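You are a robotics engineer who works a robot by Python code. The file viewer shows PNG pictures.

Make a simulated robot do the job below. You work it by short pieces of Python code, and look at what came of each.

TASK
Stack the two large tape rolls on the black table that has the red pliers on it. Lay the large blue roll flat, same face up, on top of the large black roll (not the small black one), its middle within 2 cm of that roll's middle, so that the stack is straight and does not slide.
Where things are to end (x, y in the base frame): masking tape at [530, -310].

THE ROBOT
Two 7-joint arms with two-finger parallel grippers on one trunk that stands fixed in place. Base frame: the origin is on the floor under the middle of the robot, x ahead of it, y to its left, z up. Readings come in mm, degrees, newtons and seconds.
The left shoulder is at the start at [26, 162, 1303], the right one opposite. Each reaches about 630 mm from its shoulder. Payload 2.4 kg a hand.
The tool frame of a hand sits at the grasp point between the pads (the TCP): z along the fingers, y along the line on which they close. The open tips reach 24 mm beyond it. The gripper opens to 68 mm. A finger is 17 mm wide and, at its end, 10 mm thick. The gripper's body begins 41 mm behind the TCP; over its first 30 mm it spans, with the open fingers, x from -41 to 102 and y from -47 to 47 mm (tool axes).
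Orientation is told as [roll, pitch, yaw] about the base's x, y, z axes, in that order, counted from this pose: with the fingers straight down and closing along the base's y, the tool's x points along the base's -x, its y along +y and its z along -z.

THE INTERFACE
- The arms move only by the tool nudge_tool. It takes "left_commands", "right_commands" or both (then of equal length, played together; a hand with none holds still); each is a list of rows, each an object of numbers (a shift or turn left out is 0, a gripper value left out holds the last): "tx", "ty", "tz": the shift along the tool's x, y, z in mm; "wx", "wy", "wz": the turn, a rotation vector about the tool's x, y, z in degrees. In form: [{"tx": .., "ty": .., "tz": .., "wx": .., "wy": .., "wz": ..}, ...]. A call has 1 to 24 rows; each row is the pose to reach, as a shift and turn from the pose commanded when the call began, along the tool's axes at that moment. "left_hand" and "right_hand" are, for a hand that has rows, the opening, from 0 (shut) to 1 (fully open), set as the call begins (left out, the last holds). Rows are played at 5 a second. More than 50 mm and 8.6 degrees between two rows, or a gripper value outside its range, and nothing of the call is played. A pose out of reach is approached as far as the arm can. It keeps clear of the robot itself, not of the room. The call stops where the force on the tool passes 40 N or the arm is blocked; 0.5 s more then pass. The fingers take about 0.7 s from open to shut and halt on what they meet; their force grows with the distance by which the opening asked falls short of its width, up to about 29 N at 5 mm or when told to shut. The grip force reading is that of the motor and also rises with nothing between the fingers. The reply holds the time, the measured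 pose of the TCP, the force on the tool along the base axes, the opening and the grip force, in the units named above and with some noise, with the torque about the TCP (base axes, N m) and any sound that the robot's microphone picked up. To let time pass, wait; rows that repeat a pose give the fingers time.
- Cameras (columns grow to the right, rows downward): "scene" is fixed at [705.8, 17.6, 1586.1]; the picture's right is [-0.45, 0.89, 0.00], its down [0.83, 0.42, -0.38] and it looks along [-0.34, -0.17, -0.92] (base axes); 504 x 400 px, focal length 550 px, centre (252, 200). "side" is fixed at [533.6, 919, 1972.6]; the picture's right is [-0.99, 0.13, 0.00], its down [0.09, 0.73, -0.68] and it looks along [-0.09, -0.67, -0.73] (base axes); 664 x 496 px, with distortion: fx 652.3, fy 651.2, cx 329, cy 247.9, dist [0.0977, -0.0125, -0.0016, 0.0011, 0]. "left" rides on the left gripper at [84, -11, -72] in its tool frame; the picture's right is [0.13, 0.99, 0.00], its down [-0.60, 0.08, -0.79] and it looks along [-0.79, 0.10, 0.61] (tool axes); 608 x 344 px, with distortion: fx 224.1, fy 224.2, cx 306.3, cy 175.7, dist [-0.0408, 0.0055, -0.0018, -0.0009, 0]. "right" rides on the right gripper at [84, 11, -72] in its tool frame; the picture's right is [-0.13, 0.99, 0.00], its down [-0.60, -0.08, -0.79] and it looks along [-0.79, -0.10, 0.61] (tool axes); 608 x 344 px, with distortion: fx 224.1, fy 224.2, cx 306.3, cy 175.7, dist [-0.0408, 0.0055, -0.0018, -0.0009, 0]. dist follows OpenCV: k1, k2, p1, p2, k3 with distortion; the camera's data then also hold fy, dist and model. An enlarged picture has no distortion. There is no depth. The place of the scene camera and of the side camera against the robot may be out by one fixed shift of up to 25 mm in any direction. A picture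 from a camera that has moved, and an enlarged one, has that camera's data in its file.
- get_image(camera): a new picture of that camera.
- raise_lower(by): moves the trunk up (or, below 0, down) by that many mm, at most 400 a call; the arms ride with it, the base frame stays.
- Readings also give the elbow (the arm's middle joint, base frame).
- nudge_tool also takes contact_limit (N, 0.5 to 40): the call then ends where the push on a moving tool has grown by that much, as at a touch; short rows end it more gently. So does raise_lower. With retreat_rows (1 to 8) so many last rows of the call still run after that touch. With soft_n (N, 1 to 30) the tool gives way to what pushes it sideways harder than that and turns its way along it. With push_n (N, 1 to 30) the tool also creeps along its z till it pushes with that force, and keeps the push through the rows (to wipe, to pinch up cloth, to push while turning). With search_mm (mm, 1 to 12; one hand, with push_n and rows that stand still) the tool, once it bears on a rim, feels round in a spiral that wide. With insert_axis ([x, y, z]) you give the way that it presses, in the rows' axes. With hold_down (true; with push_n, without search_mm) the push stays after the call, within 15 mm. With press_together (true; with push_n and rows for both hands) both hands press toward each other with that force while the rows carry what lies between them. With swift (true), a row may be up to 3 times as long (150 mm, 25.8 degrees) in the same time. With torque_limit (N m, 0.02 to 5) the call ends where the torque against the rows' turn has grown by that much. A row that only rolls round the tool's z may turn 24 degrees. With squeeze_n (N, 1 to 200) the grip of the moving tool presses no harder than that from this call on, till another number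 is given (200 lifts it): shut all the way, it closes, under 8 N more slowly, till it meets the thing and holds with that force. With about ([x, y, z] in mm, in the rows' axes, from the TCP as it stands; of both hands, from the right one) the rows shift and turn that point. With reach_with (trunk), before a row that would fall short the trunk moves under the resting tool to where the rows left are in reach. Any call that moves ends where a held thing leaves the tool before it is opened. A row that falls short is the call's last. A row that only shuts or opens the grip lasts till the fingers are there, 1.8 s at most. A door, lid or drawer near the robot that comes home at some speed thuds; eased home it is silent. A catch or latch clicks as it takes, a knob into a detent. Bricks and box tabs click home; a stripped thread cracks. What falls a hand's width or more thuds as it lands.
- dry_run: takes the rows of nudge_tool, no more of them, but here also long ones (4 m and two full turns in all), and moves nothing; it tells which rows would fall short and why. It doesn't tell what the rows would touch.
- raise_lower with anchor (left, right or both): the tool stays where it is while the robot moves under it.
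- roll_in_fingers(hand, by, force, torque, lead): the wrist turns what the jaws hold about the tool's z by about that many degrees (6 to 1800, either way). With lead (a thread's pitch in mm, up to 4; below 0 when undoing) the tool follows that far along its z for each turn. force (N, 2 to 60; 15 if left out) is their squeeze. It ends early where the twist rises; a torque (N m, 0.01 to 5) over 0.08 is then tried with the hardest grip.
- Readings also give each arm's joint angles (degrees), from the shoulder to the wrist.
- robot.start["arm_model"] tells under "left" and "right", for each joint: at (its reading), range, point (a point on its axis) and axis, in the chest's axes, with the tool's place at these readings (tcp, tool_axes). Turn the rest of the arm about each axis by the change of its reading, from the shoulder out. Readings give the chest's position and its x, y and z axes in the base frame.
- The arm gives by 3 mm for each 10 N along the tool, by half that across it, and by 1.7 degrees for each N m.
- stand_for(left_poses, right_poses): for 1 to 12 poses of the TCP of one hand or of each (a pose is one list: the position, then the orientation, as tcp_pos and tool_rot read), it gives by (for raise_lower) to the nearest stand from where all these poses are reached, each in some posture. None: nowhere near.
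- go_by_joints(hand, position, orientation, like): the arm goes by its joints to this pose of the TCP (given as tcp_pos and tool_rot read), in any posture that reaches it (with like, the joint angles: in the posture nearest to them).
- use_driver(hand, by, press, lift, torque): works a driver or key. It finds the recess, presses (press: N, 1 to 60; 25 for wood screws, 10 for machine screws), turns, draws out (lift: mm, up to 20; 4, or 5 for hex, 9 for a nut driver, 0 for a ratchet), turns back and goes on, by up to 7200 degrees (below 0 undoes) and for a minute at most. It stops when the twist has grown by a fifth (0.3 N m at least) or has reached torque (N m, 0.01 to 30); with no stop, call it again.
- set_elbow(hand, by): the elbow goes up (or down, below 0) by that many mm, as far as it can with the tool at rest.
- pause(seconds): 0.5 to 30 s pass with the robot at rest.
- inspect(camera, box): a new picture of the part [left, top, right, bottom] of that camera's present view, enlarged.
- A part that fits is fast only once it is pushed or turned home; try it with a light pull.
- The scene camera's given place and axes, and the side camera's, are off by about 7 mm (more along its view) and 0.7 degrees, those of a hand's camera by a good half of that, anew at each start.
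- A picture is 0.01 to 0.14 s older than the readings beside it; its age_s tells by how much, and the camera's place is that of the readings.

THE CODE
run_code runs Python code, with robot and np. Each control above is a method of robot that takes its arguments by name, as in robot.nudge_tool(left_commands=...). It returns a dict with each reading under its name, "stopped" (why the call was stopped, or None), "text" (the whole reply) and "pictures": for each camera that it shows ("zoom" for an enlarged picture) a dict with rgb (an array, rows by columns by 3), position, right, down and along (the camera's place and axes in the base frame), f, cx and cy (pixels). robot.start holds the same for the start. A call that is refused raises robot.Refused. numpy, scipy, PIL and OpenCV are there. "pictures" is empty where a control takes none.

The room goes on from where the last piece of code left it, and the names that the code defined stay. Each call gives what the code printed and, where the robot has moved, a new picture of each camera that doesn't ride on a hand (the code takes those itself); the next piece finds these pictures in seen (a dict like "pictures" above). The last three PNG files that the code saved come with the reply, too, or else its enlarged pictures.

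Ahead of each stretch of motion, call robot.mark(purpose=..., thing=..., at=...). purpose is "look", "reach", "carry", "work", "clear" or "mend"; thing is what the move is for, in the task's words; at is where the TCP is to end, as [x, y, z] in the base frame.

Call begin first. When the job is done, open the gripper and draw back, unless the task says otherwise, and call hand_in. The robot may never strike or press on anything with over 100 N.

Request:
begin()

```text
The code runs in /workdir/runs/start0.
t: 0.0
left_tcp_pos: [269.7, 60.7, 969.7]
left_tool_rot: [0.1, 0.2, 0.1]
left_wrist_force: [0.5, 0.7, 0.6]
left_moment: [0.01, -0.04, 0.04]
left_width: 68.0
left_gripper_force: 0.0
left_joint angles: [6.1, -3.4, -21.3, 109.6, -1.7, -115.1, 20.9]
left_elbow: [69.9, 136.2, 1064.1]
right_tcp_pos: [243.5, -219.7, 985.3]
right_tool_rot: [0.0, 0.0, 0.0]
right_wrist_force: [0.9, 0.5, 0.3]
right_moment: [0.0, 0.02, 0.0]
right_width: 67.9
right_gripper_force: 0.2
right_joint angles: [7.7, 56.0, -29.8, 122.5, 50.2, -91.9, 42.9]
right_elbow: [66.2, -351.5, 1160.0]
trunk travel left (down, up): [-516.0, 334.0]
chest position: [9.8, -2.3, 1302.2]
chest axes: [[0.9996, 0.0002, -0.0288], [-0.0002, 1.0, 0.0015], [0.0288, -0.0015, 0.9996]]
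at 0 s; pictures: scene, side
```

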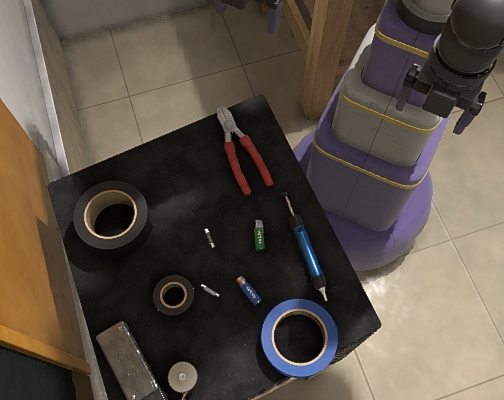

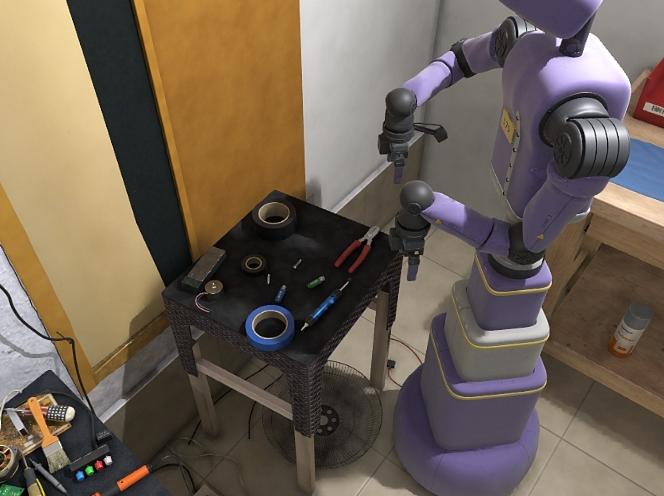

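```python
from PIL import Image
print(robot.start.keys())
for k,v in robot.start['pictures'].items():
    print(k,{a:b for a,b in v.items() if a!='rgb'})
Z={}
def zoom(name,cam,box):
    r=robot.inspect(camera=cam,box=box)
    p=r['pictures']['zoom']
    Z[name]=p
    Image.fromarray(p['rgb']).save(name+'.png')
    print(name,p['rgb'].shape,{a:b for a,b in p.items() if a!='rgb'})
    return p
zoom('sc_blue','scene',[245,285,355,395])
zoom('sc_black','scene',[55,165,165,275])
zoom('si_all','side',[160,170,400,390])
```

```text
dict_keys(['stopped', 'text', 't', 'left_tcp_pos', 'left_tool_rot', 'left_wrist_force', 'left_moment', 'left_width', 'left_gripper_force', 'left_joint angles', 'left_elbow', 'right_tcp_pos', 'right_tool_rot', 'right_wrist_force', 'right_moment', 'right_width', 'right_gripper_force', 'right_joint angles', 'right_elbow', 'trunk travel left (down, up)', 'chest position', 'chest axes', 'pictures', 'arm_model'])
scene {'position': array([ 705.8,   17.6, 1586.1]), 'right': array([-0.4498,  0.8931,  0.    ]), 'down': array([ 0.8255,  0.4158, -0.3817]), 'along': array([-0.3409, -0.1717, -0.9243]), 'f': 549.5, 'cx': 252.0, 'cy': 200.0, 'age_s': 0.083}
right {'position': array([ 159.3, -208.2, 1057.4]), 'right': array([1.287e-01, 9.917e-01, 9.000e-04]), 'down': array([ 0.6038, -0.0791,  0.7931]), 'along': array([ 0.7866, -0.1015, -0.609 ]), 'f': 224.1, 'cx': 306.3, 'cy': 175.7, 'fy': 224.2, 'dist': array([-0.0408,  0.0055, -0.0018, -0.0009,  0.    ]), 'model': 'radial', 'age_s': 0.08}
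left {'position': array([ 185.9,   51. , 1043.1]), 'right': array([-0.1283,  0.9918,  0.0016]), 'down': array([0.6056, 0.077 , 0.792 ]), 'along': array([ 0.7854,  0.1026, -0.6104]), 'f': 224.1, 'cx': 306.3, 'cy': 175.7, 'fy': 224.2, 'dist': array([-0.0408,  0.0055, -0.0018, -0.0009,  0.    ]), 'model': 'radial', 'age_s': 0.079}
side {'position': array([ 533.6,  919. , 1972.6]), 'right': array([-0.9918,  0.1278,  0.    ]), 'down': array([ 0.0938,  0.7279, -0.6792]), 'along': array([-0.0868, -0.6737, -0.7339]), 'f': 652.3, 'cx': 329.0, 'cy': 247.9, 'fy': 651.2, 'dist': array([ 0.0977, -0.0125, -0.0016,  0.0011,  0.    ]), 'model': 'radial', 'age_s': 0.099}
sc_blue (400, 504, 3) {'position': array([ 705.8,   17.6, 1586.1]), 'right': array([-0.4498,  0.8931,  0.    ]), 'down': array([ 0.8255,  0.4158, -0.3817]), 'along': array([-0.3409, -0.1717, -0.9243]), 'f': 1998.2, 'cx': 77.5, 'cy': -309.1, 'age_s': 0.083}
sc_black (400, 504, 3) {'position': array([ 705.8,   17.6, 1586.1]), 'right': array([-0.4498,  0.8931,  0.    ]), 'down': array([ 0.8255,  0.4158, -0.3817]), 'along': array([-0.3409, -0.1717, -0.9243]), 'f': 1998.2, 'cx': 768.4, 'cy': 127.3, 'age_s': 0.083}
si_all (498, 664, 3) {'position': array([ 533.6,  919. , 1972.6]), 'right': array([-0.9918,  0.1278,  0.    ]), 'down': array([ 0.0938,  0.7279, -0.6792]), 'along': array([-0.0868, -0.6737, -0.7339]), 'f': 1478.7, 'cx': 442.0, 'cy': 176.4, 'age_s': 0.099}
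at 0 s; pictures: sc_blue.png, sc_black.png, si_all.png
```

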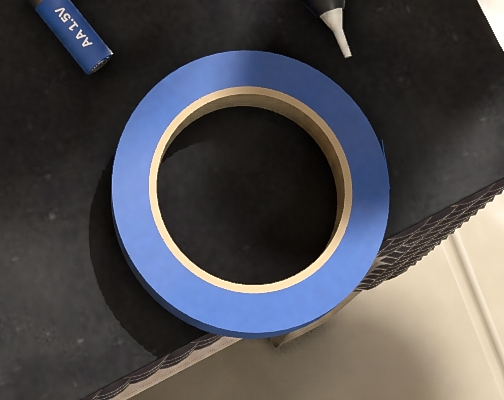

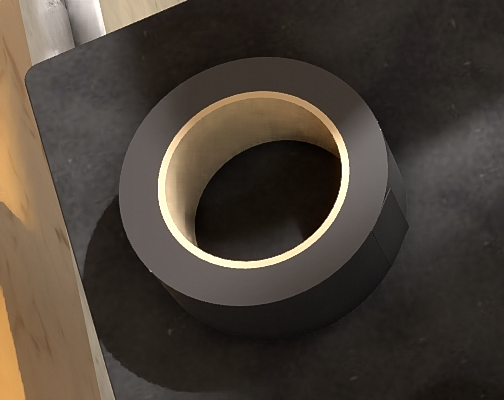

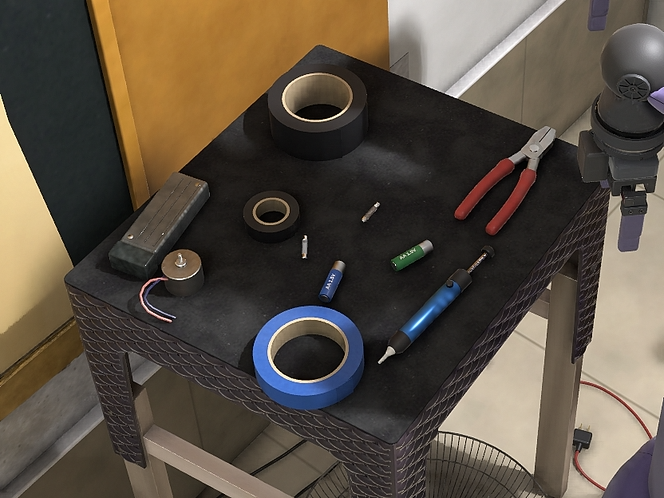

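```python
zoom('si_blue','side',[225,295,315,362])
zoom('si_black','side',[230,182,320,249])
H={}
for c in ['left','right']:
    p=robot.get_image(camera=c)['pictures'][c]; H[c+'0']=p
im=np.vstack([H['left0']['rgb'],H['right0']['rgb']])
Image.fromarray(im).resize((1216,1376),Image.LANCZOS).save('hands.png')
print(robot.start['arm_model'])
```

```text
si_blue (498, 664, 3) {'position': array([ 533.6,  919. , 1972.6]), 'right': array([-0.9918,  0.1278,  0.    ]), 'down': array([ 0.0938,  0.7279, -0.6792]), 'along': array([-0.0868, -0.6737, -0.7339]), 'f': 4826.3, 'cx': 767.6, 'cy': -347.2, 'age_s': 0.099}
si_black (498, 664, 3) {'position': array([ 533.6,  919. , 1972.6]), 'right': array([-0.9918,  0.1278,  0.    ]), 'down': array([ 0.0938,  0.7279, -0.6792]), 'along': array([-0.0868, -0.6737, -0.7339]), 'f': 4822.0, 'cx': 730.6, 'cy': 488.5, 'age_s': 0.099}
{'left': {'at': [6.14, -3.44, -21.35, 109.6, -1.68, -115.08, 20.86], 'range': [[-66.0, 170.0], [-23.0, 147.0], [-147.0, 147.0], [2.0, 144.0], [-164.0, 164.0], [-115.0, 115.0], [-172.0, 172.0]], 'point': [[16.3, 103.1, 0.1], [16.3, 164.2, 0.0], [24.2, 159.8, -71.2], [66.7, 140.0, -234.0], [136.4, 112.5, -225.6], [261.5, 64.3, -158.1], [263.2, 64.2, -213.0]], 'axis': [[0.0, -1.0, 0.0015], [0.994, 0.0001, 0.1097], [-0.1095, 0.0616, 0.9921], [-0.368, -0.9297, 0.0171], [-0.8331, 0.3215, -0.4501], [-0.3557, -0.9346, -0.0091], [-0.0306, 0.0019, 0.9995]], 'slides': [False, False, False, False, False, False, False], 'tcp': [266.6, 64.0, -324.0], 'tool_axes': [[-0.9995, -0.0002, -0.0306], [-0.0002, 1.0, -0.0019], [0.0306, -0.0019, -0.9995]]}, 'right': {'at': [7.74, 56.0, -29.81, 122.55, 50.18, -91.88, 42.87], 'range': [[-66.0, 170.0], [-23.0, 147.0], [-147.0, 147.0], [2.0, 144.0], [-164.0, 164.0], [-115.0, 115.0], [-172.0, 172.0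]], 'point': [[16.3, -99.1, 0.4], [16.3, -160.3, 0.5], [21.8, -219.8, -39.2], [58.7, -351.5, -139.3], [125.0, -317.8, -151.8], [234.7, -215.7, -143.8], [236.4, -215.9, -198.7]], 'axis': [[0.0, -1.0, 0.0015], [-0.9905, -0.0002, -0.1375], [0.0768, -0.8299, -0.5526], [0.3934, -0.4841, 0.7816], [0.7309, 0.6804, 0.0535], [0.6802, -0.7326, 0.0232], [0.031, -0.0029, -0.9995]], 'slides': [False, False, False, False, False, False, False], 'tcp': [239.8, -216.2, -309.7], 'tool_axes': [[-0.9995, -0.0004, -0.031], [-0.0003, 1.0, -0.0029], [0.031, -0.0029, -0.9995]]}}
at 0 s; pictures: si_blue.png, si_black.png, hands.png
```

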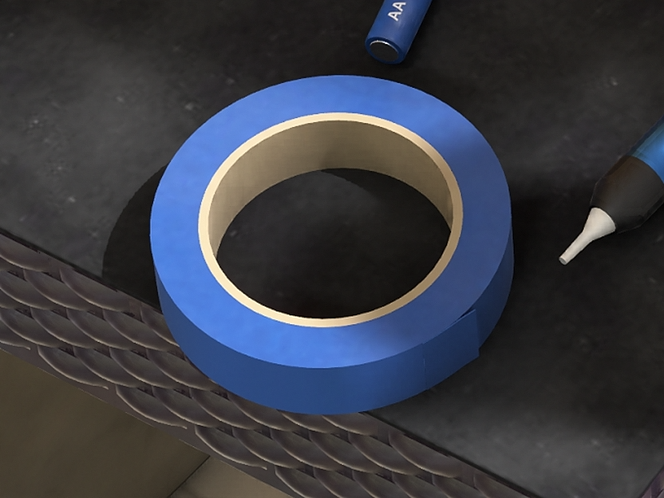

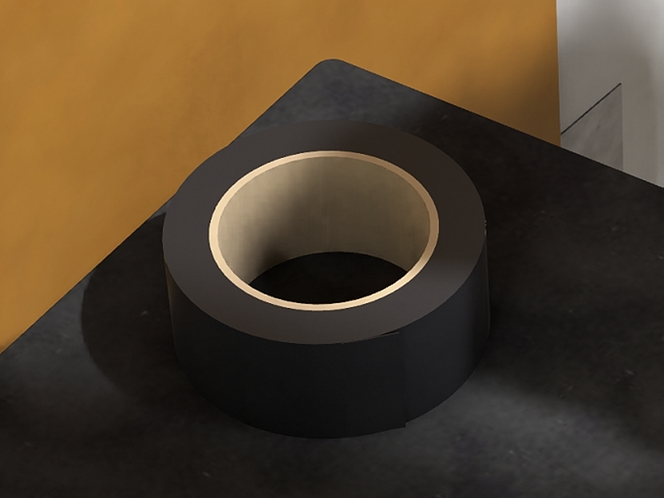

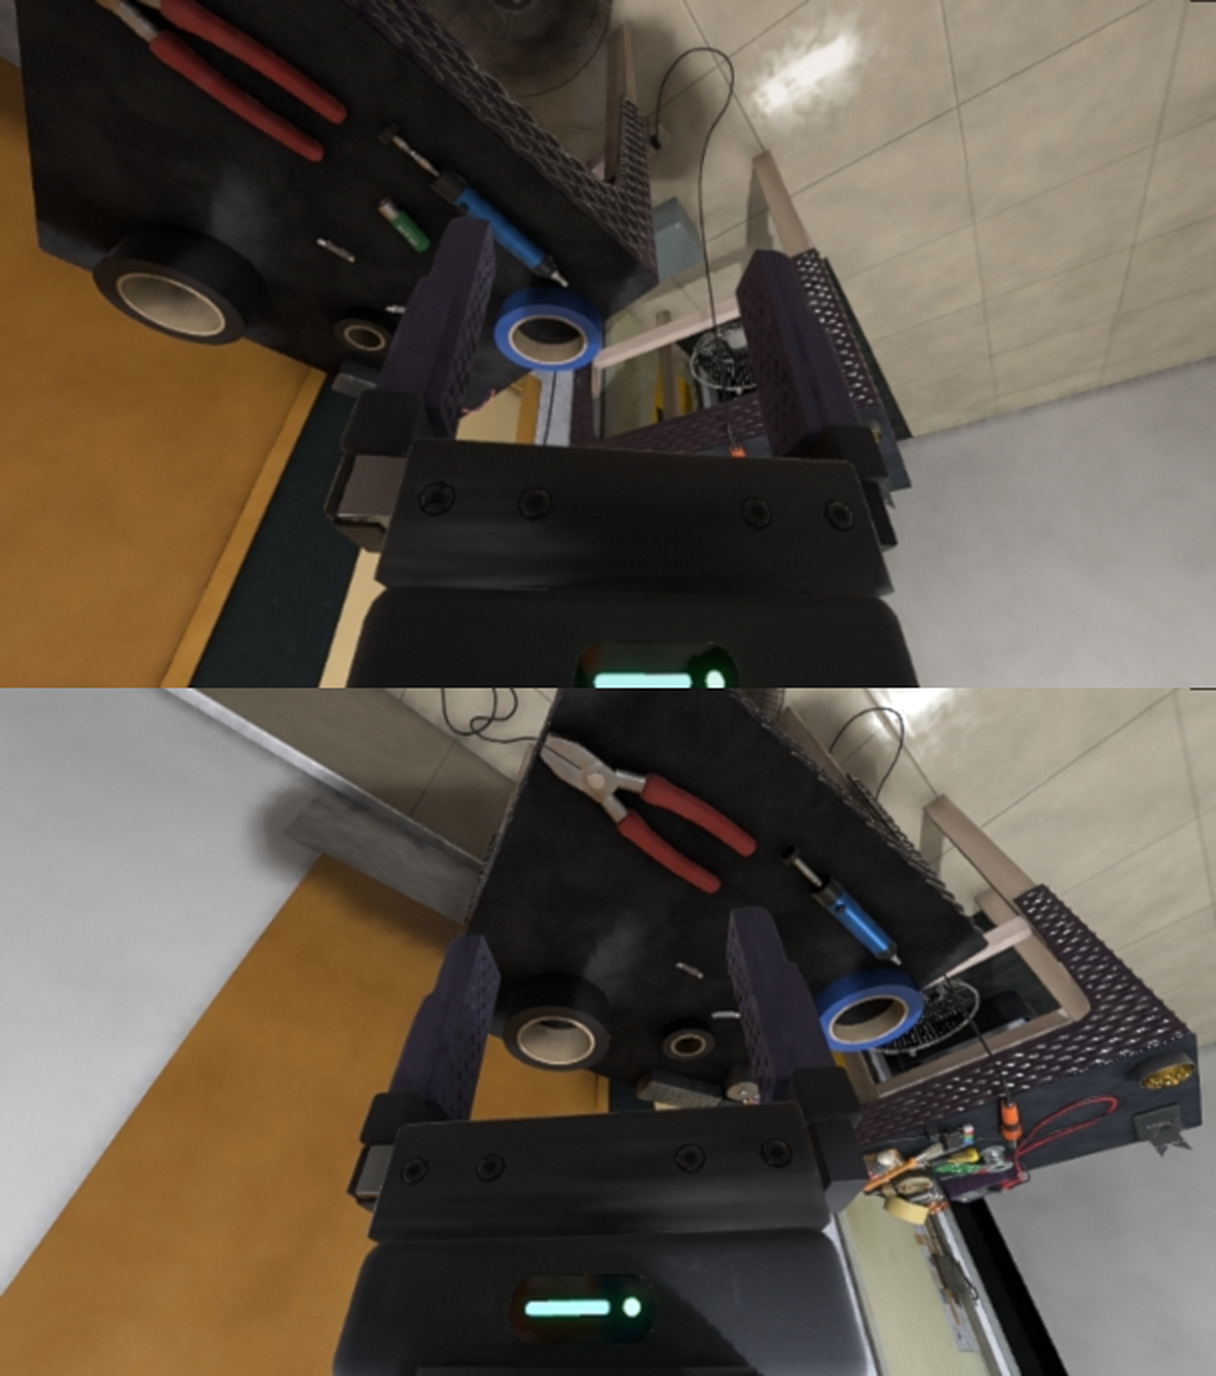

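```python
zoom('l_blue','left',[235,135,315,195])
zoom('l_black','left',[35,105,140,180])
zoom('r_black','right',[240,135,320,200])
zoom('r_blue','right',[395,130,475,190])
im=np.vstack([np.hstack([Z['l_blue']['rgb'],Z['l_black']['rgb']]),np.hstack([Z['r_blue']['rgb'],Z['r_black']['rgb']])])
import os
for n in ['l_blue','l_black','r_black','r_blue']: os.remove(n+'.png')
Image.fromarray(im).save('hz.png')
```

```text
l_blue (346, 608, 3) {'position': array([ 185.9,   51. , 1043.1]), 'right': array([-0.1283,  0.9918,  0.0016]), 'down': array([0.6056, 0.077 , 0.792 ]), 'along': array([ 0.7854,  0.1026, -0.6104]), 'f': 1286.6, 'cx': 484.4, 'cy': 234.0, 'age_s': 0.079}
l_black (346, 608, 3) {'position': array([ 185.9,   51. , 1043.1]), 'right': array([-0.1283,  0.9918,  0.0016]), 'down': array([0.6056, 0.077 , 0.792 ]), 'along': array([ 0.7854,  0.1026, -0.6104]), 'f': 981.1, 'cx': 1299.9, 'cy': 322.7, 'age_s': 0.079}
r_black (346, 608, 3) {'position': array([ 159.3, -208.2, 1057.4]), 'right': array([1.287e-01, 9.917e-01, 9.000e-04]), 'down': array([ 0.6038, -0.0791,  0.7931]), 'along': array([ 0.7866, -0.1015, -0.609 ]), 'f': 1187.3, 'cx': 443.8, 'cy': 215.9, 'age_s': 0.08}
r_blue (346, 608, 3) {'position': array([ 159.3, -208.2, 1057.4]), 'right': array([1.287e-01, 9.917e-01, 9.000e-04]), 'down': array([ 0.6038, -0.0791,  0.7931]), 'along': array([ 0.7866, -0.1015, -0.609 ]), 'f': 1259.3, 'cx': -433.4, 'cy': 261.7, 'age_s': 0.08}
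at 0 s; pictures: hz.png
```

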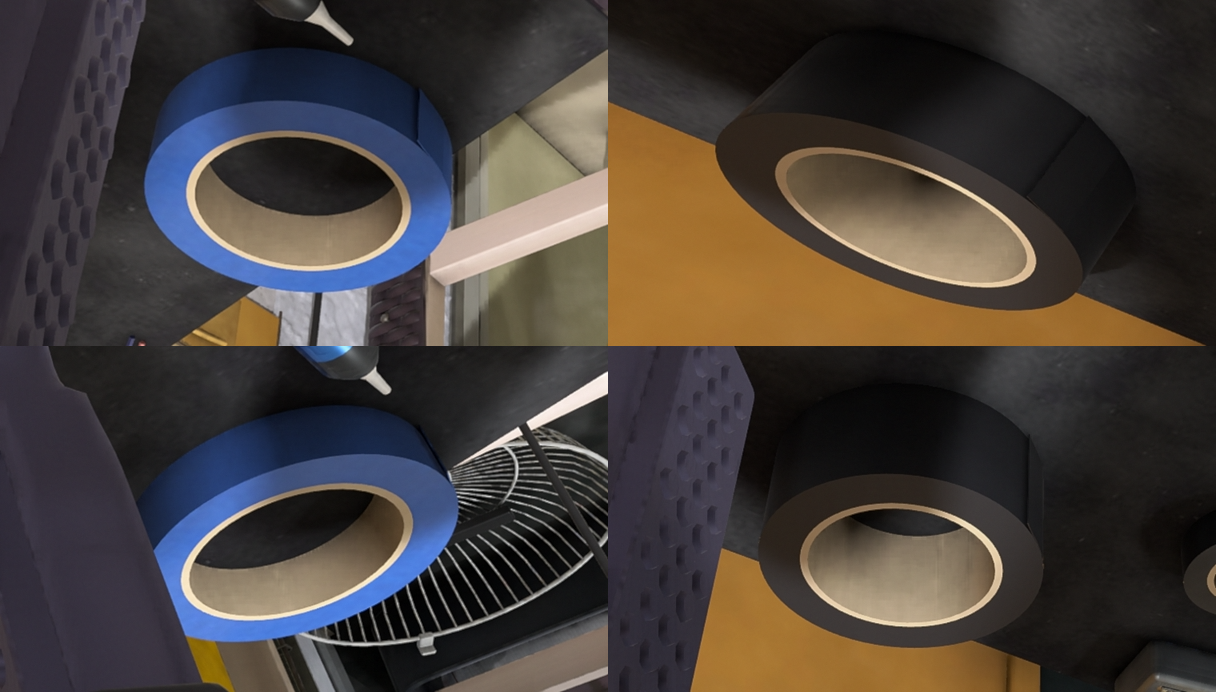

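```python
import cv2
from scipy.optimize import least_squares
from scipy.ndimage import map_coordinates, gaussian_filter
def ray(p,u,v):
    u=np.atleast_1d(u).astype(float);v=np.atleast_1d(v).astype(float)
    if 'dist' in p:
        K=np.array([[p['f'],0,p['cx']],[0,p.get('fy',p['f']),p['cy']],[0,0,1]])
        q=cv2.undistortPoints(np.stack([u,v],1).reshape(-1,1,2),K,np.array(p['dist'])).reshape(-1,2)
        x,y=q[:,0],q[:,1]
    else:
        x=(u-p['cx'])/p['f'];y=(v-p['cy'])/p['f']
    d=x[:,None]*p['right']+y[:,None]*p['down']+p['along']
    return d/np.linalg.norm(d,axis=1)[:,None]
def onz(p,u,v,z):
    d=ray(p,u,v); t=(z-p['position'][2])/d[:,2]
    return p['position']+t[:,None]*d
def proj(p,X):
    X=np.atleast_2d(X)-p['position']
    c=np.stack([X@p['right'],X@p['down'],X@p['along']],1)
    if 'dist' in p:
        K=np.array([[p['f'],0,p['cx']],[0,p.get('fy',p['f']),p['cy']],[0,0,1]])
        return cv2.projectPoints(c,np.zeros(3),np.zeros(3),K,np.array(p['dist']))[0].reshape(-1,2)
    return np.stack([p['cx']+p['f']*c[:,0]/c[:,2],p['cy']+p['f']*c[:,1]/c[:,2]],1)
def core_edge(p,c0,blue):
    rgb=p['rgb'].astype(float)
    if blue:
        s=rgb[...,2]-rgb[...,0]
        m=(s<20).astype(np.uint8)
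        n,l=cv2.connectedComponents(m,connectivity=4)
        mm=(l==l[int(c0[1]),int(c0[0])]).astype(np.uint8)
        cs,_=cv2.findContours(mm,cv2.RETR_EXTERNAL,cv2.CHAIN_APPROX_NONE)
    else:
        m=(rgb[...,0]>118).astype(np.uint8)
        cs,_=cv2.findContours(m,cv2.RETR_EXTERNAL,cv2.CHAIN_APPROX_NONE)
        cs=[c for c in cs if cv2.pointPolygonTest(cv2.convexHull(c),(float(c0[0]),float(c0[1])),False)>0]
        cs=sorted(cs,key=lambda c:np.linalg.norm(c.reshape(-1,2).mean(0)-c0))[:1]
    c=max(cs,key=len).reshape(-1,2).astype(float)+0.5
    return c
seeds={'sc_blue':(250,190),'si_blue':(330,220),'l_blue':(298,200),'r_blue':(296,205),'sc_black':(253,180),'si_black':(324,230),'l_black':(297,217),'r_black':(293,218)}
E={k:core_edge(Z[k],np.array(v),'blue' in k) for k,v in seeds.items()}
def circ(P):
    A=np.c_[2*P[:,0],2*P[:,1],np.ones(len(P))];b=(P[:,:2]**2).sum(1)
    s=np.linalg.lstsq(A,b,rcond=None)[0];R=np.sqrt(s[2]+s[0]**2+s[1]**2)
    return s[0],s[1],R,np.std(np.hypot(P[:,0]-s[0],P[:,1]-s[1]))
for k in E:
    print(k,len(E[k]),cv2.fitEllipse(E[k].astype(np.float32)))
    for z in (740,760,780,800):
        print('   ',z,np.round(circ(onz(Z[k],E[k][:,0],E[k][:,1],z)),2))
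def fit(keys,x0):
    def f(x):
        r=[]
        for k in keys:
            P=onz(Z[k],E[k][::4,0],E[k][::4,1],x[2]); r.append(np.hypot(P[:,0]-x[0],P[:,1]-x[1])-x[3])
        return np.concatenate(r)
    s=least_squares(f,x0);return np.round(s.x,1),np.round(np.std(s.fun),2)
for o in ['blue','black']:
    for ks in (['sc','si'],['l','r'],['sc','si','l','r']):
        print(o,ks,fit([k+'_'+o for k in ks],[550,50 if o=='blue' else -310,780,40]))
```

```text
sc_blue 581 ((250.7684783935547, 189.59877014160156), (201.20623779296875, 208.42063903808594), 148.61721801757812)
    740 [5.6078e+02 2.5130e+01 4.2130e+01 1.2000e-01]
    760 [5.642e+02 2.495e+01 4.113e+01 1.200e-01]
    780 [5.6763e+02 2.4780e+01 4.0130e+01 1.2000e-01]
    800 [5.7106e+02 2.4600e+01 3.9140e+01 1.1000e-01]
si_blue 680 ((330.9617614746094, 219.98155212402344), (212.24864196777344, 264.7510070800781), 82.41722106933594)
    740 [5.5464e+02 9.8100e+00 4.1240e+01 1.3000e-01]
    760 [5.543e+02 2.456e+01 4.057e+01 1.300e-01]
    780 [5.5396e+02 3.9310e+01 3.9900e+01 1.3000e-01]
    800 [5.5361e+02 5.4060e+01 3.9230e+01 1.2000e-01]
l_blue 528 ((298.711669921875, 200.4781951904297), (138.2337646484375, 224.66563415527344), 96.42082977294922)
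    740 [5.6712e+02 3.0940e+01 4.1520e+01 1.5000e-01]
    760 [5.4197e+02 3.2260e+01 3.8780e+01 1.4000e-01]
    780 [5.1681e+02 3.3590e+01 3.6040e+01 1.3000e-01]
    800 [4.9166e+02 3.4910e+01 3.3300e+01 1.2000e-01]
r_blue 528 ((297.2981872558594, 205.5077667236328), (119.0126724243164, 240.4549102783203), 71.34061431884766)
    740 [5.7334e+02 2.6810e+01 4.1440e+01 2.4000e-01]
    760 [5.4725e+02 1.2010e+01 3.8820e+01 2.2000e-01]
    780 [ 5.2116e+02 -2.8000e+00  3.6210e+01  2.1000e-01]
    800 [ 4.9507e+02 -1.7610e+01  3.3600e+01  1.9000e-01]
sc_black 520 ((253.56419372558594, 179.93858337402344), (172.045654296875, 195.3664093017578), 64.06326293945312)
    740 [ 5.2104e+02 -3.3668e+02  4.2980e+01  1.6000e-01]
    760 [ 5.2541e+02 -3.2831e+02  4.1970e+01  1.5000e-01]
    780 [ 5.2978e+02 -3.1993e+02  4.0950e+01  1.5000e-01]
    800 [ 5.3414e+02 -3.1156e+02  3.9930e+01  1.5000e-01]
si_black 559 ((323.80279541015625, 230.7879180908203), (158.5603790283203, 229.5010986328125), 86.13469696044922)
    740 [ 5.1913e+02 -3.5982e+02  4.1840e+01  1.8000e-01]
    760 [ 5.1937e+02 -3.3907e+02  4.1160e+01  1.7000e-01]
    780 [ 5.1960e+02 -3.1832e+02  4.0490e+01  1.7000e-01]
    800 [ 5.1984e+02 -2.9757e+02  3.9810e+01  1.7000e-01]
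l_black 568 ((298.15374755859375, 217.70199584960938), (101.82780456542969, 276.36004638671875), 111.61426544189453)
    740 [ 5.5991e+02 -3.4798e+02  4.4730e+01  2.6000e-01]
    760 [ 5.3523e+02 -3.2165e+02  4.1780e+01  2.4000e-01]
    780 [ 5.1055e+02 -2.9533e+02  3.8830e+01  2.2000e-01]
    800 [ 4.8587e+02 -2.6900e+02  3.5880e+01  2.1000e-01]
r_black 474 ((293.58203125, 219.28382873535156), (121.8622055053711, 202.79690551757812), 95.14405059814453)
    740 [ 5.6609e+02 -3.2743e+02  4.4620e+01  2.3000e-01]
    760 [ 5.4046e+02 -3.1991e+02  4.1810e+01  2.1000e-01]
    780 [ 5.1482e+02 -3.1240e+02  3.9000e+01  2.0000e-01]
    800 [ 4.8919e+02 -3.0489e+02  3.6190e+01  1.9000e-01]
blue ['sc', 'si'] (array([558.9,  23.7, 757.6,  41.1]), np.float64(3.38))
blue ['l', 'r'] (array([575.2,  30.4, 736. ,  42.1]), np.float64(2.43))
blue ['sc', 'si', 'l', 'r'] (array([557.7,  22.7, 750.2,  41. ]), np.float64(4.55))
black ['sc', 'si'] (array([ 524.1, -324. ,  773.5,   41.1]), np.float64(3.18))
black ['l', 'r'] (array([ 536. , -319.5,  761.4,   41.6]), np.float64(1.91))
black ['sc', 'si', 'l', 'r'] (array([ 524.7, -321.5,  768.4,   41.3]), np.float64(6.0))
at 0 s; pictures: none, as the robot has not moved
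```

```python
def cz(k,R=41.1):
    zs=[740,780]; cs=[circ(onz(Z[k],E[k][:,0],E[k][:,1],z)) for z in zs]
    t=(R-cs[0][2])/(cs[1][2]-cs[0][2]); z=740+40*t
    c=circ(onz(Z[k],E[k][:,0],E[k][:,1],z)); return np.array([c[0],c[1],z])
C={k:cz(k) for k in E}
for k in C: print(k,np.round(C[k],1))
def rad(k,u,v): 
    P=onz(Z[k],u,v,C[k][2]); return np.round(np.hypot(*(P[:,:2]-C[k][:2]).T),1)
print('blue outer',rad('si_blue',[150,511,331,331],[228,213,75,368]),'inner',rad('si_blue',[209,453,331],[222,216,319]))
print('black outer',rad('si_black',[162,485,324],[235,228,344]),'inner',rad('si_black',[218,430],[233,228]))
def draw(p,circles,name):
    im=p['rgb'].copy(); im=(255*(im/255.)**0.7).astype(np.uint8)
    a=np.linspace(0,2*np.pi,90)
    for c,R in circles:
        X=np.c_[c[0]+R*np.cos(a),c[1]+R*np.sin(a),np.full_like(a,c[2])]
        for q in proj(p,X): cv2.circle(im,(int(q[0]),int(q[1])),1,(255,0,0),-1)
    return im
cb=C['si_blue'];ck=C['si_black']
i1=draw(Z['si_blue'],[(cb,56),(cb,38),(cb-[0,0,24],56),(cb-[0,0,24],38)],'')
i2=draw(Z['si_black'],[(ck,58),(ck,38),(ck-[0,0,48],58),(ck-[0,0,48],38)],'')
Image.fromarray(np.hstack([i1,i2])).save('ov.png')
sc=robot.start['pictures']['scene'];si=robot.start['pictures']['side']
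print('table corners scene',np.round(onz(sc,[48,263,382],[184,95,325],733)))
print('table corners side',np.round(onz(si,[275,163,310],[190,293,366],718)))
print('wall base side',np.round(onz(si,[110,420],[420,215],0)))
B=np.array([566,28.]);K=np.array([531,-316.])
for hand in ['right','left']:
  for ang in [270,240,210,195,180,150,120,90]:
    d=47*np.array([np.cos(np.radians(ang)),np.sin(np.radians(ang))])
    for yaw in [ang-270,ang-90]:
        if abs(yaw)>125: continue
        poses=[[*(B+d),745,0,0,yaw],[*(B+d),830,0,0,yaw],[*(K+d),830,0,0,yaw],[*(K+d),792,0,0,yaw]]
        poses=[[float(x) for x in q] for q in poses]
        r=robot.stand_for(**{hand+'_poses':poses})
        print(hand,ang,yaw,r['text'][:200])
```

```text
sc_blue [564.3  24.9 760.6]
si_blue [554.6  12.9 744.3]
l_blue [563.2  31.1 743.1]
r_blue [570.   24.9 742.6]
sc_black [ 529.1 -321.2  777.1]
si_black [ 519.4 -337.1  761.9]
l_black [ 529.5 -315.6  764.6]
r_black [ 534.  -318.   765.1]
blue outer [56.5 56.2 56.5 56.3] inner [38.1 38.1 38.2]
black outer [58.1 58.  57.9] inner [38.  38.2]
table corners scene [[ 521. -464.  733.]
 [ 197. -216.  733.]
 [ 487.  131.  733.]]
table corners side [[ 509. -476.  718.]
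 [ 808. -135.  718.]
 [ 474.  120.  718.]]
wall base side [[ 1109.  -221.     0.]
 [ -113. -1034.     0.]]
right 270 0 by: None
right 240 -30 by: None
right 210 -60 by: None
right 210 120 by: None
right 195 -75 by: None
right 195 105 by: None
right 180 -90 by: None
right 180 90 by: None
right 150 -120 by: None
right 150 60 by: None
right 120 30 by: None
right 90 0 by: None
left 270 0 by: None
left 240 -30 by: None
left 210 -60 by: None
left 210 120 by: None
left 195 -75 by: None
left 195 105 by: None
left 180 -90 by: None
left 180 90 by: None
left 150 -120 by: None
left 150 60 by: None
left 120 30 by: None
left 90 0 by: None
at 0 s; pictures: scene, side, ov.png
```

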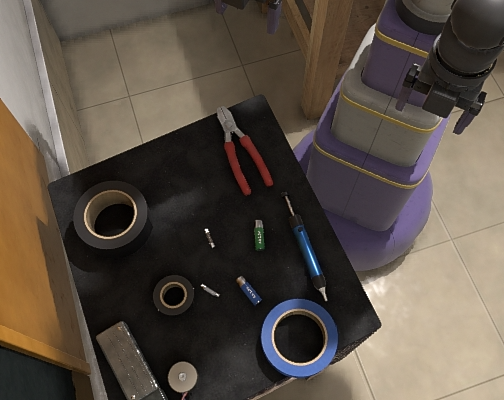

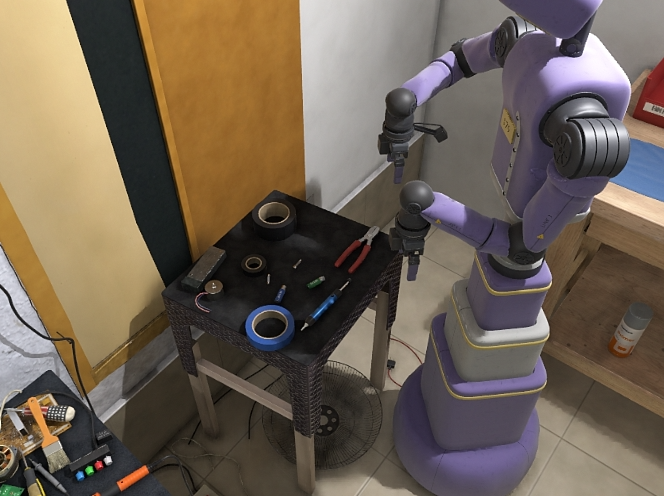

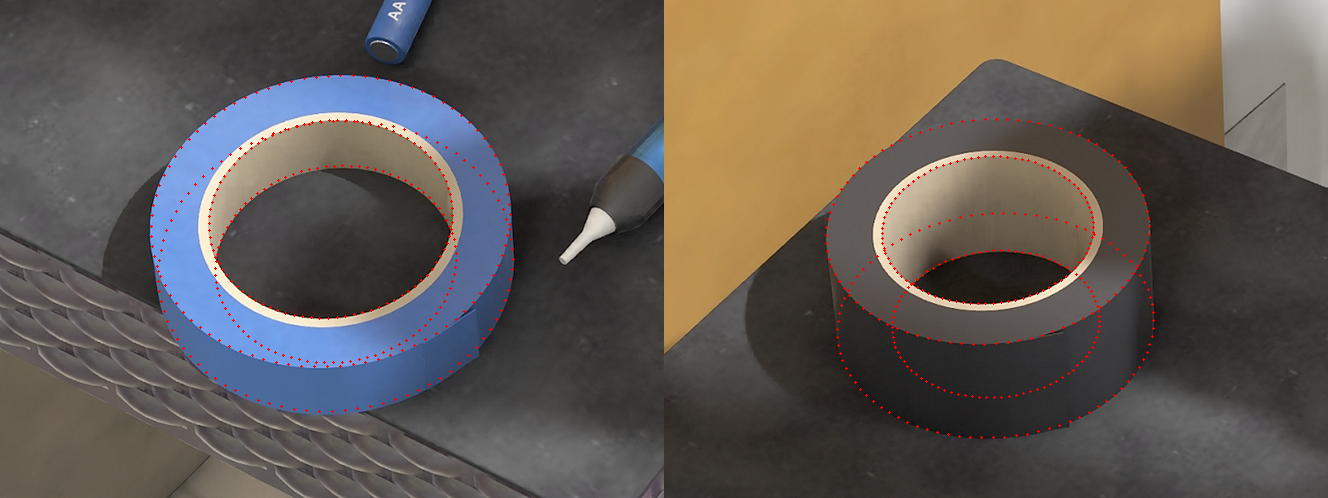

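```python
from scipy.spatial.transform import Rotation as Rot
import time
R0=np.diag([-1.,1,-1])
def rpy2R(rpy): return Rot.from_euler('xyz',rpy,degrees=True).as_matrix()@R0
def R2rpy(R): return Rot.from_matrix(R@R0.T).as_euler('xyz',degrees=True)
def grasp(Cxy,z,yaw,tilt,side,flip):
    # side -1: right of the middle as seen along the heading, +1: left
    R=rpy2R([0,-tilt,yaw])
    p=np.array([Cxy[0],Cxy[1],z])+side*47*R[:,1]
    if flip: R=R@np.diag([-1.,-1,1])
    return p,R
def pl(p,R): return [float(x) for x in [*p,*R2rpy(R)]]
t0=time.time()
for flip in (0,1):
  for tilt in (15,25,35,45):
    out=[]
    for side,yaw in [(-1,-40),(-1,-20),(-1,0),(-1,20),(1,20),(1,40),(1,60)]:
        r=robot.stand_for(right_poses=[pl(*grasp(B,743,yaw,tilt,side,flip))])
        out.append((side,yaw,r.get('by')))
    print('blue flip',flip,'tilt',tilt,out)
    out=[]
    for side,yaw in [(-1,-60),(-1,-40),(-1,-20),(-1,0),(1,-20),(1,0),(1,30)]:
        r=robot.stand_for(right_poses=[pl(*grasp(K,791,yaw,tilt,side,flip))])
        out.append((side,yaw,r.get('by')))
    print('   black',out, round(time.time()-t0))
```

```text
blue flip 0 tilt 15 [(-1, -40, None), (-1, -20, None), (-1, 0, None), (-1, 20, None), (1, 20, None), (1, 40, None), (1, 60, None)]
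   black [(-1, -60, -400.0), (-1, -40, -400.0), (-1, -20, -400.0), (-1, 0, None), (1, -20, -400.0), (1, 0, -400.0), (1, 30, -400.0)] 2
blue flip 0 tilt 25 [(-1, -40, -500.0), (-1, -20, -500.0), (-1, 0, -500.0), (-1, 20, -500.0), (1, 20, None), (1, 40, -500.0), (1, 60, -500.0)]
   black [(-1, -60, -400.0), (-1, -40, -400.0), (-1, -20, -400.0), (-1, 0, -400.0), (1, -20, -400.0), (1, 0, -400.0), (1, 30, -400.0)] 4
blue flip 0 tilt 35 [(-1, -40, -500.0), (-1, -20, -500.0), (-1, 0, -500.0), (-1, 20, -500.0), (1, 20, -500.0), (1, 40, -500.0), (1, 60, -500.0)]
   black [(-1, -60, -400.0), (-1, -40, -400.0), (-1, -20, -400.0), (-1, 0, -400.0), (1, -20, -400.0), (1, 0, -400.0), (1, 30, -400.0)] 6
blue flip 0 tilt 45 [(-1, -40, -500.0), (-1, -20, -500.0), (-1, 0, -500.0), (-1, 20, -500.0), (1, 20, -500.0), (1, 40, -500.0), (1, 60, -500.0)]
   black [(-1, -60, -400.0), (-1, -40, -400.0), (-1, -20, -400.0), (-1, 0, -500.0), (1, -20, -400.0), (1, 0, -400.0), (1, 30, -400.0)] 8
blue flip 1 tilt 15 [(-1, -40, None), (-1, -20, None), (-1, 0, None), (-1, 20, None), (1, 20, None), (1, 40, None), (1, 60, None)]
   black [(-1, -60, -400.0), (-1, -40, -400.0), (-1, -20, -400.0), (-1, 0, None), (1, -20, -400.0), (1, 0, -400.0), (1, 30, -400.0)] 9
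blue flip 1 tilt 25 [(-1, -40, -500.0), (-1, -20, -500.0), (-1, 0, -500.0), (-1, 20, -500.0), (1, 20, None), (1, 40, -500.0), (1, 60, -500.0)]
   black [(-1, -60, -400.0), (-1, -40, -400.0), (-1, -20, -400.0), (-1, 0, -400.0), (1, -20, -400.0), (1, 0, -400.0), (1, 30, -400.0)] 12
blue flip 1 tilt 35 [(-1, -40, -500.0), (-1, -20, -500.0), (-1, 0, -500.0), (-1, 20, -500.0), (1, 20, -500.0), (1, 40, -500.0), (1, 60, -500.0)]
   black [(-1, -60, -400.0), (-1, -40, -400.0), (-1, -20, -400.0), (-1, 0, -400.0), (1, -20, -400.0), (1, 0, -400.0), (1, 30, -400.0)] 14
blue flip 1 tilt 45 [(-1, -40, -500.0), (-1, -20, -500.0), (-1, 0, -500.0), (-1, 20, -500.0), (1, 20, -500.0), (1, 40, -500.0), (1, 60, -500.0)]
   black [(-1, -60, -400.0), (-1, -40, -400.0), (-1, -20, -400.0), (-1, 0, -500.0), (1, -20, -400.0), (1, 0, -400.0), (1, 30, -400.0)] 16
at 0 s; pictures: scene, side
```

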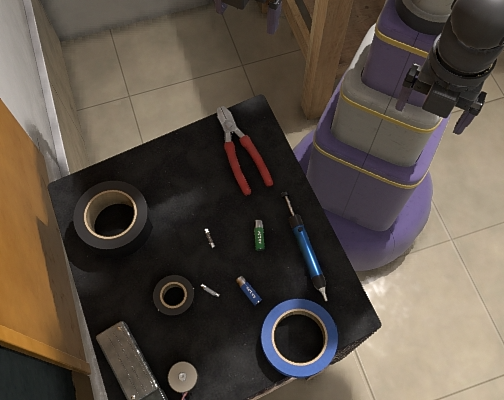

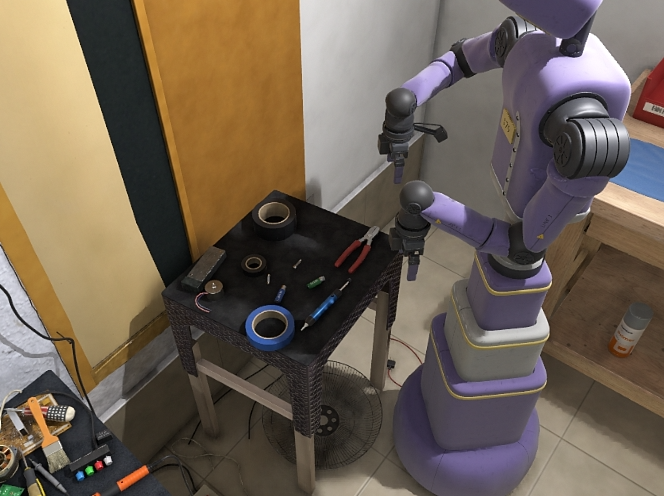

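```python
def sf(x,z):
    r=robot.stand_for(right_poses=[[float(x),-162.,float(z),0,-80.,0]]); return r.get('by')
for z in range(500,1351,100):
    lo,hi=450,900
    if sf(lo,z) is None: print(z,'none'); continue
    while hi-lo>4:
        m=(lo+hi)/2
        if sf(m,z) is None: hi=m
        else: lo=m
    print(z,round(lo),sf(lo,z),[ (x,sf(x,z)) for x in (500,550,600,625,650)])
```

```text
500 619 -500.0 [(500, -500.0), (550, -500.0), (600, -500.0), (625, None), (650, None)]
600 679 -500.0 [(500, -400.0), (550, -500.0), (600, -500.0), (625, -500.0), (650, -500.0)]
700 707 -500.0 [(500, -400.0), (550, -400.0), (600, -500.0), (625, -500.0), (650, -500.0)]
800 710 -500.0 [(500, -300.0), (550, -300.0), (600, -400.0), (625, -500.0), (650, -500.0)]
900 689 -500.0 [(500, -200.0), (550, -300.0), (600, -400.0), (625, -400.0), (650, -500.0)]
1000 664 -300.0 [(500, -100.0), (550, -200.0), (600, -300.0), (625, -300.0), (650, -300.0)]
1100 647 -200.0 [(500, 0.0), (550, -100.0), (600, -200.0), (625, -200.0), (650, None)]
1200 636 -100.0 [(500, 0.0), (550, 0.0), (600, -100.0), (625, -100.0), (650, None)]
1300 626 0.0 [(500, 0.0), (550, 0.0), (600, 0.0), (625, 0.0), (650, None)]
at 0 s; pictures: scene, side
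```

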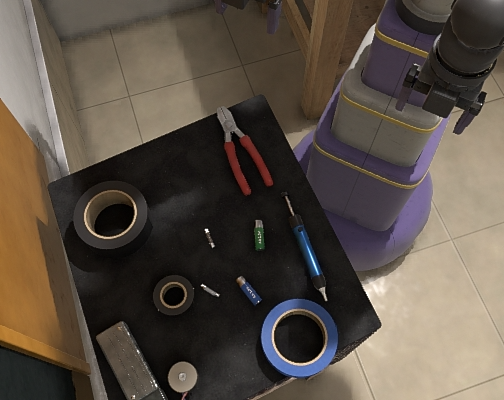

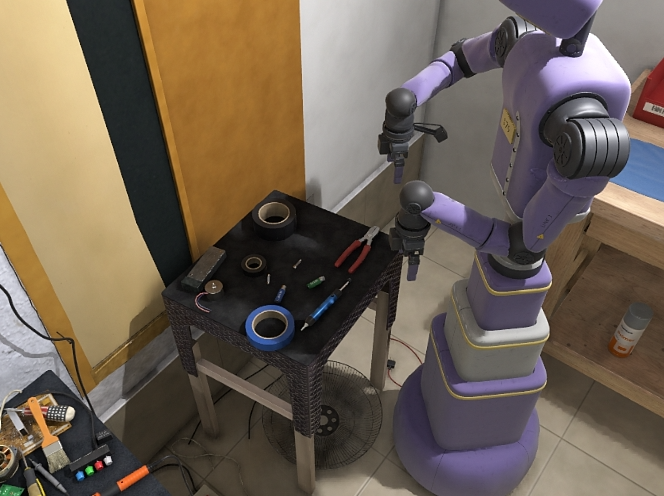

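```python
zoom('si_hands','side',[330,70,600,300])
zoom('si_base','side',[260,230,600,496])
zoom('sc_wall','scene',[0,0,330,260])
```

```text
si_hands (498, 664, 3) {'position': array([ 533.6,  919. , 1972.6]), 'right': array([-0.9918,  0.1278,  0.    ]), 'down': array([ 0.0938,  0.7279, -0.6792]), 'along': array([-0.0868, -0.6737, -0.7339]), 'f': 1419.4, 'cx': 41.2, 'cy': 384.4, 'age_s': 0.099}
si_base (498, 664, 3) {'position': array([ 533.6,  919. , 1972.6]), 'right': array([-0.9918,  0.1278,  0.    ]), 'down': array([ 0.0938,  0.7279, -0.6792]), 'along': array([-0.0868, -0.6737, -0.7339]), 'f': 1233.7, 'cx': 145.2, 'cy': 33.7, 'age_s': 0.099}
sc_wall (400, 504, 3) {'position': array([ 705.8,   17.6, 1586.1]), 'right': array([-0.4498,  0.8931,  0.    ]), 'down': array([ 0.8255,  0.4158, -0.3817]), 'along': array([-0.3409, -0.1717, -0.9243]), 'f': 839.2, 'cx': 384.9, 'cy': 305.5, 'age_s': 0.083}
at 0 s; pictures: si_hands.png, si_base.png, sc_wall.png
```

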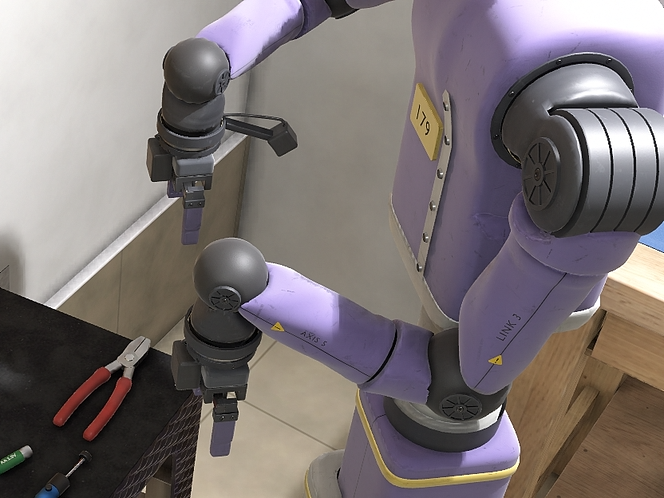

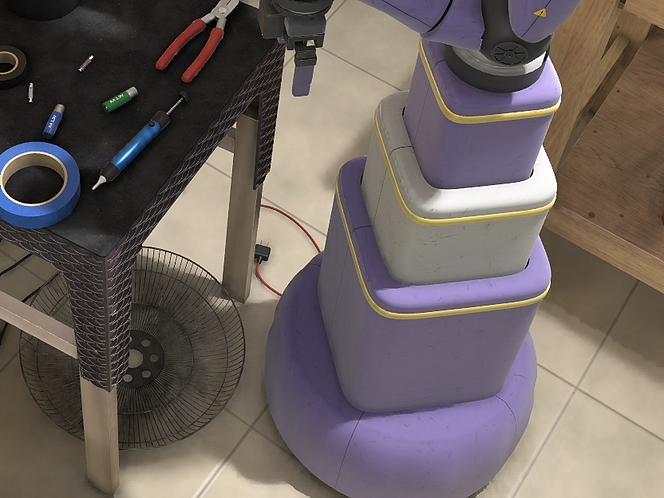

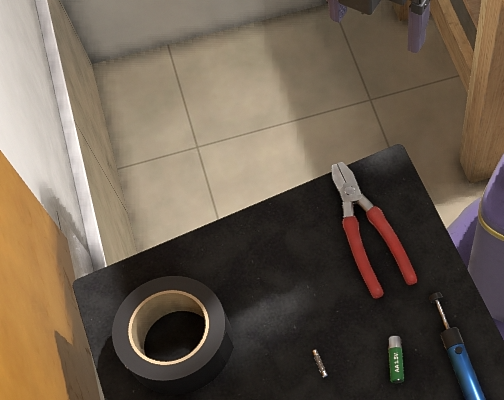

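```python
off=np.array([2,3,-15.])  # scene picture -> robot frame, from the two rolls
def scp(u,v,z): return onz(sc,u,v,z-off[2])+off
for n,(u,v,z) in {'blue batt':([240,257],[278,302],726),'green batt':([259,260],[221,250],726),'sucker':([285,297,310,321,326],[193,220,255,287,301],729),'pliers':([222,247,270],[107,193,185],727),'small roll':([173],[294],738),'bits':([209,209],[237,290],722),'corners':([47,263,383],[183,94,326],719)}.items():
    print(n,np.round(scp(u,v,z)[:,:2]).tolist())
print('edge by left cam',np.round(onz(H['left0'],[175,240,327],[5,62,137],719)).tolist())
print('wall foot',np.round(onz(Z['sc_wall'],[93,137],[63,250],15)).tolist())
AM=robot.start['arm_model']
def fk(q,hand='right'):
    m=AM[hand]; R=np.eye(3); t=np.zeros(3); pts=[]
    for i in range(7):
        p=np.array(m['point'][i]);a=np.array(m['axis'][i]);a=a/np.linalg.norm(a)
        pts.append(R@p+t)
        Ri=Rot.from_rotvec(a*np.radians(q[i]-m['at'][i])).as_matrix()
        t=t+R@(p-Ri@p);R=R@Ri
    return R@np.array(m['tcp'])+t, R@np.array(m['tool_axes']).T, np.array(pts)
def chest(by):
    dx=np.interp(-by,[0,100,200,300,400,500],[0,10,21,38,60,86])
    return np.array([9.8+dx,-2.3,1302.2+by]),Rot.from_euler('y',1.65+np.degrees(dx/330),degrees=True).as_matrix()
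def fkw(q,ch,hand='right'):
    p,R,pts=fk(q,hand);c,Rc=ch
    return Rc@p+c,Rc@R,pts@Rc.T+c
def ik(p,R,ch,q0,ez=None,hand='right'):
    rg=np.array(AM[hand]['range']);q0=np.clip(q0,rg[:,0]+.1,rg[:,1]-.1)
    def f(q):
        a,Ra,pts=fkw(q,ch,hand)
        r=[a-p,300*Rot.from_matrix(Ra@R.T).as_rotvec(),0.01*(q-q0)]
        if ez is not None: r.append([0.05*(pts[3,2]-ez)])
        return np.concatenate(r)
    s=least_squares(f,q0,bounds=(rg[:,0],rg[:,1]))
    return s.x,np.linalg.norm(s.fun[:6]),fkw(s.x,ch,hand)[2][3]
q0=np.array(robot.start['right_joint angles'])
print(fkw(q0,chest(0))[0],fkw(q0,chest(0))[2][3])
from scipy.spatial.transform import Slerp
def sim(seq,q):
    for (p0,Ra,b0),(p1,Rb,b1) in zip(seq[:-1],seq[1:]):
        sl=Slerp([0,1],Rot.from_matrix([Ra,Rb]));me=0
        for t in np.linspace(0,1,13)[1:]:
            q,e,el=ik(p0+(p1-p0)*t,sl(t).as_matrix(),chest(b0+(b1-b0)*t),q);me=max(me,e)
        print(np.round(p1),b1,np.round(q),'err',round(me,1),'elbow',np.round(el))
    return q
P0=np.array(robot.start['right_tcp_pos'])
for tilt,by in [(30,-440),(30,-470),(35,-440)]:
    print(tilt,by)
    g,Rg=grasp(B,743,15,tilt,-1,0);k,Rk=grasp(K,791,-20,tilt,-1,0)
    w=np.array([480,-50,860.])
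    sim([(P0,R0,0),(P0-[0,0,130],R0,-130),(w,Rg,-130),(w,Rg,by),(g+[0,0,60],Rg,by),(g,Rg,by),(g+[0,0,80],Rg,by),(k+[0,0,35],Rk,by),(k,Rk,by)],q0)
zoom('si_rhand','side',[370,110,460,190])
```

```text
blue batt [[523.0, -94.0], [545.0, -53.0]]
green batt [[424.0, -109.0], [468.0, -86.0]]
sucker [[361.0, -92.0], [396.0, -54.0], [440.0, -11.0], [480.0, 26.0], [496.0, 42.0]]
pliers [[260.0, -265.0], [389.0, -149.0], [359.0, -121.0]]
small roll [[594.0, -172.0]]
bits [[484.0, -170.0], [561.0, -129.0]]
corners [[522.0, -463.0], [198.0, -214.0], [490.0, 136.0]]
edge by left cam [[288.0, -95.0, 719.0], [350.0, -23.0, 719.0], [476.0, 130.0, 719.0]]
wall foot [[-111.0, -1145.0, 15.0], [247.0, -792.0, 15.0]]
[ 240.33717728 -218.69660572  985.48087239] [  64.36795057 -353.8022616  1161.24434003]
30 -440
[ 244. -220.  855.] -130 [  7.  58. -28. 125.  50. -91.  44.] err 0.0 elbow [  70. -358. 1034.]
[480. -50. 860.] -130 [ 47.  12. -48.  70.  25. -66.  24.] err 0.0 elbow [ 214. -193. 1009.]
[480. -50. 860.] -440 [  97.   17.  -44.   95.   58. -115.   42.] err 0.0 elbow [ 330. -216.  850.]
[578. -17. 803.] -440 [ 99.   5. -51.  57.  49. -91.  25.] err 0.0 elbow [ 337. -161.  854.]
[578. -17. 743.] -440 [ 90.   7. -54.  62.  46. -85.  27.] err 0.0 elbow [ 333. -170.  817.]
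[578. -17. 823.] -440 [102.   3. -51.  54.  50. -92.  24.] err 0.0 elbow [ 336. -156.  869.]
[ 515. -360.  826.] -440 [  91.   53.  -37.   75.   52. -101.   25.] err 0.0 elbow [ 254. -343.  843.]
[ 515. -360.  791.] -440 [ 83.  55. -37.  79.  53. -96.  27.] err 0.0 elbow [ 244. -350.  826.]
30 -470
[ 244. -220.  855.] -130 [  7.  58. -28. 125.  50. -91.  44.] err 0.0 elbow [  70. -358. 1034.]
[480. -50. 860.] -130 [ 47.  12. -48.  70.  25. -66.  24.] err 0.0 elbow [ 214. -193. 1009.]
[480. -50. 860.] -470 [ 106.   18.  -47.   93.   65. -115.   44.] err 0.0 elbow [ 337. -219.  850.]
[578. -17. 803.] -470 [106.   5. -55.  57.  55. -93.  27.] err 0.0 elbow [ 344. -164.  847.]
[578. -17. 743.] -470 [ 97.   9. -57.  64.  51. -88.  30.] err 0.0 elbow [ 343. -177.  807.]
[578. -17. 823.] -470 [109.   4. -54.  53.  55. -94.  25.] err 0.0 elbow [ 342. -157.  862.]
[ 515. -360.  826.] -470 [ 101.   54.  -44.   74.   57. -103.   25.] err 0.0 elbow [ 260. -345.  835.]
[ 515. -360.  791.] -470 [ 93.  57. -43.  79.  58. -98.  28.] err 0.0 elbow [ 250. -354.  817.]
35 -440
[ 244. -220.  855.] -130 [  7.  58. -28. 125.  50. -91.  44.] err 0.0 elbow [  70. -358. 1034.]
[480. -50. 860.] -130 [ 44.  14. -47.  73.  22. -62.  27.] err 0.0 elbow [ 205. -200. 1001.]
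[480. -50. 860.] -440 [  93.   17.  -40.  101.   52. -115.   41.] err 0.0 elbow [ 330. -216.  835.]
[578. -17. 803.] -440 [ 94.   6. -48.  65.  43. -90.  27.] err 0.0 elbow [ 336. -169.  836.]
[578. -17. 743.] -440 [ 85.   8. -51.  69.  40. -84.  29.] err 0.0 elbow [ 329. -177.  800.]
[578. -17. 823.] -440 [ 97.   5. -47.  63.  44. -92.  26.] err 0.0 elbow [ 337. -165.  850.]
[ 515. -360.  826.] -440 [ 84.  53. -30.  82.  48. -99.  26.] err 0.0 elbow [ 249. -346.  828.]
[ 515. -360.  791.] -440 [ 76.  55. -29.  85.  49. -94.  28.] err 0.0 elbow [ 237. -352.  811.]
si_rhand (498, 664, 3) {'position': array([ 533.6,  919. , 1972.6]), 'right': array([-0.9918,  0.1278,  0.    ]), 'down': array([ 0.0938,  0.7279, -0.6792]), 'along': array([-0.0868, -0.6737, -0.7339]), 'f': 4076.2, 'cx': -202.4, 'cy': 857.9, 'age_s': 0.099}
at 0 s; pictures: si_rhand.png
```

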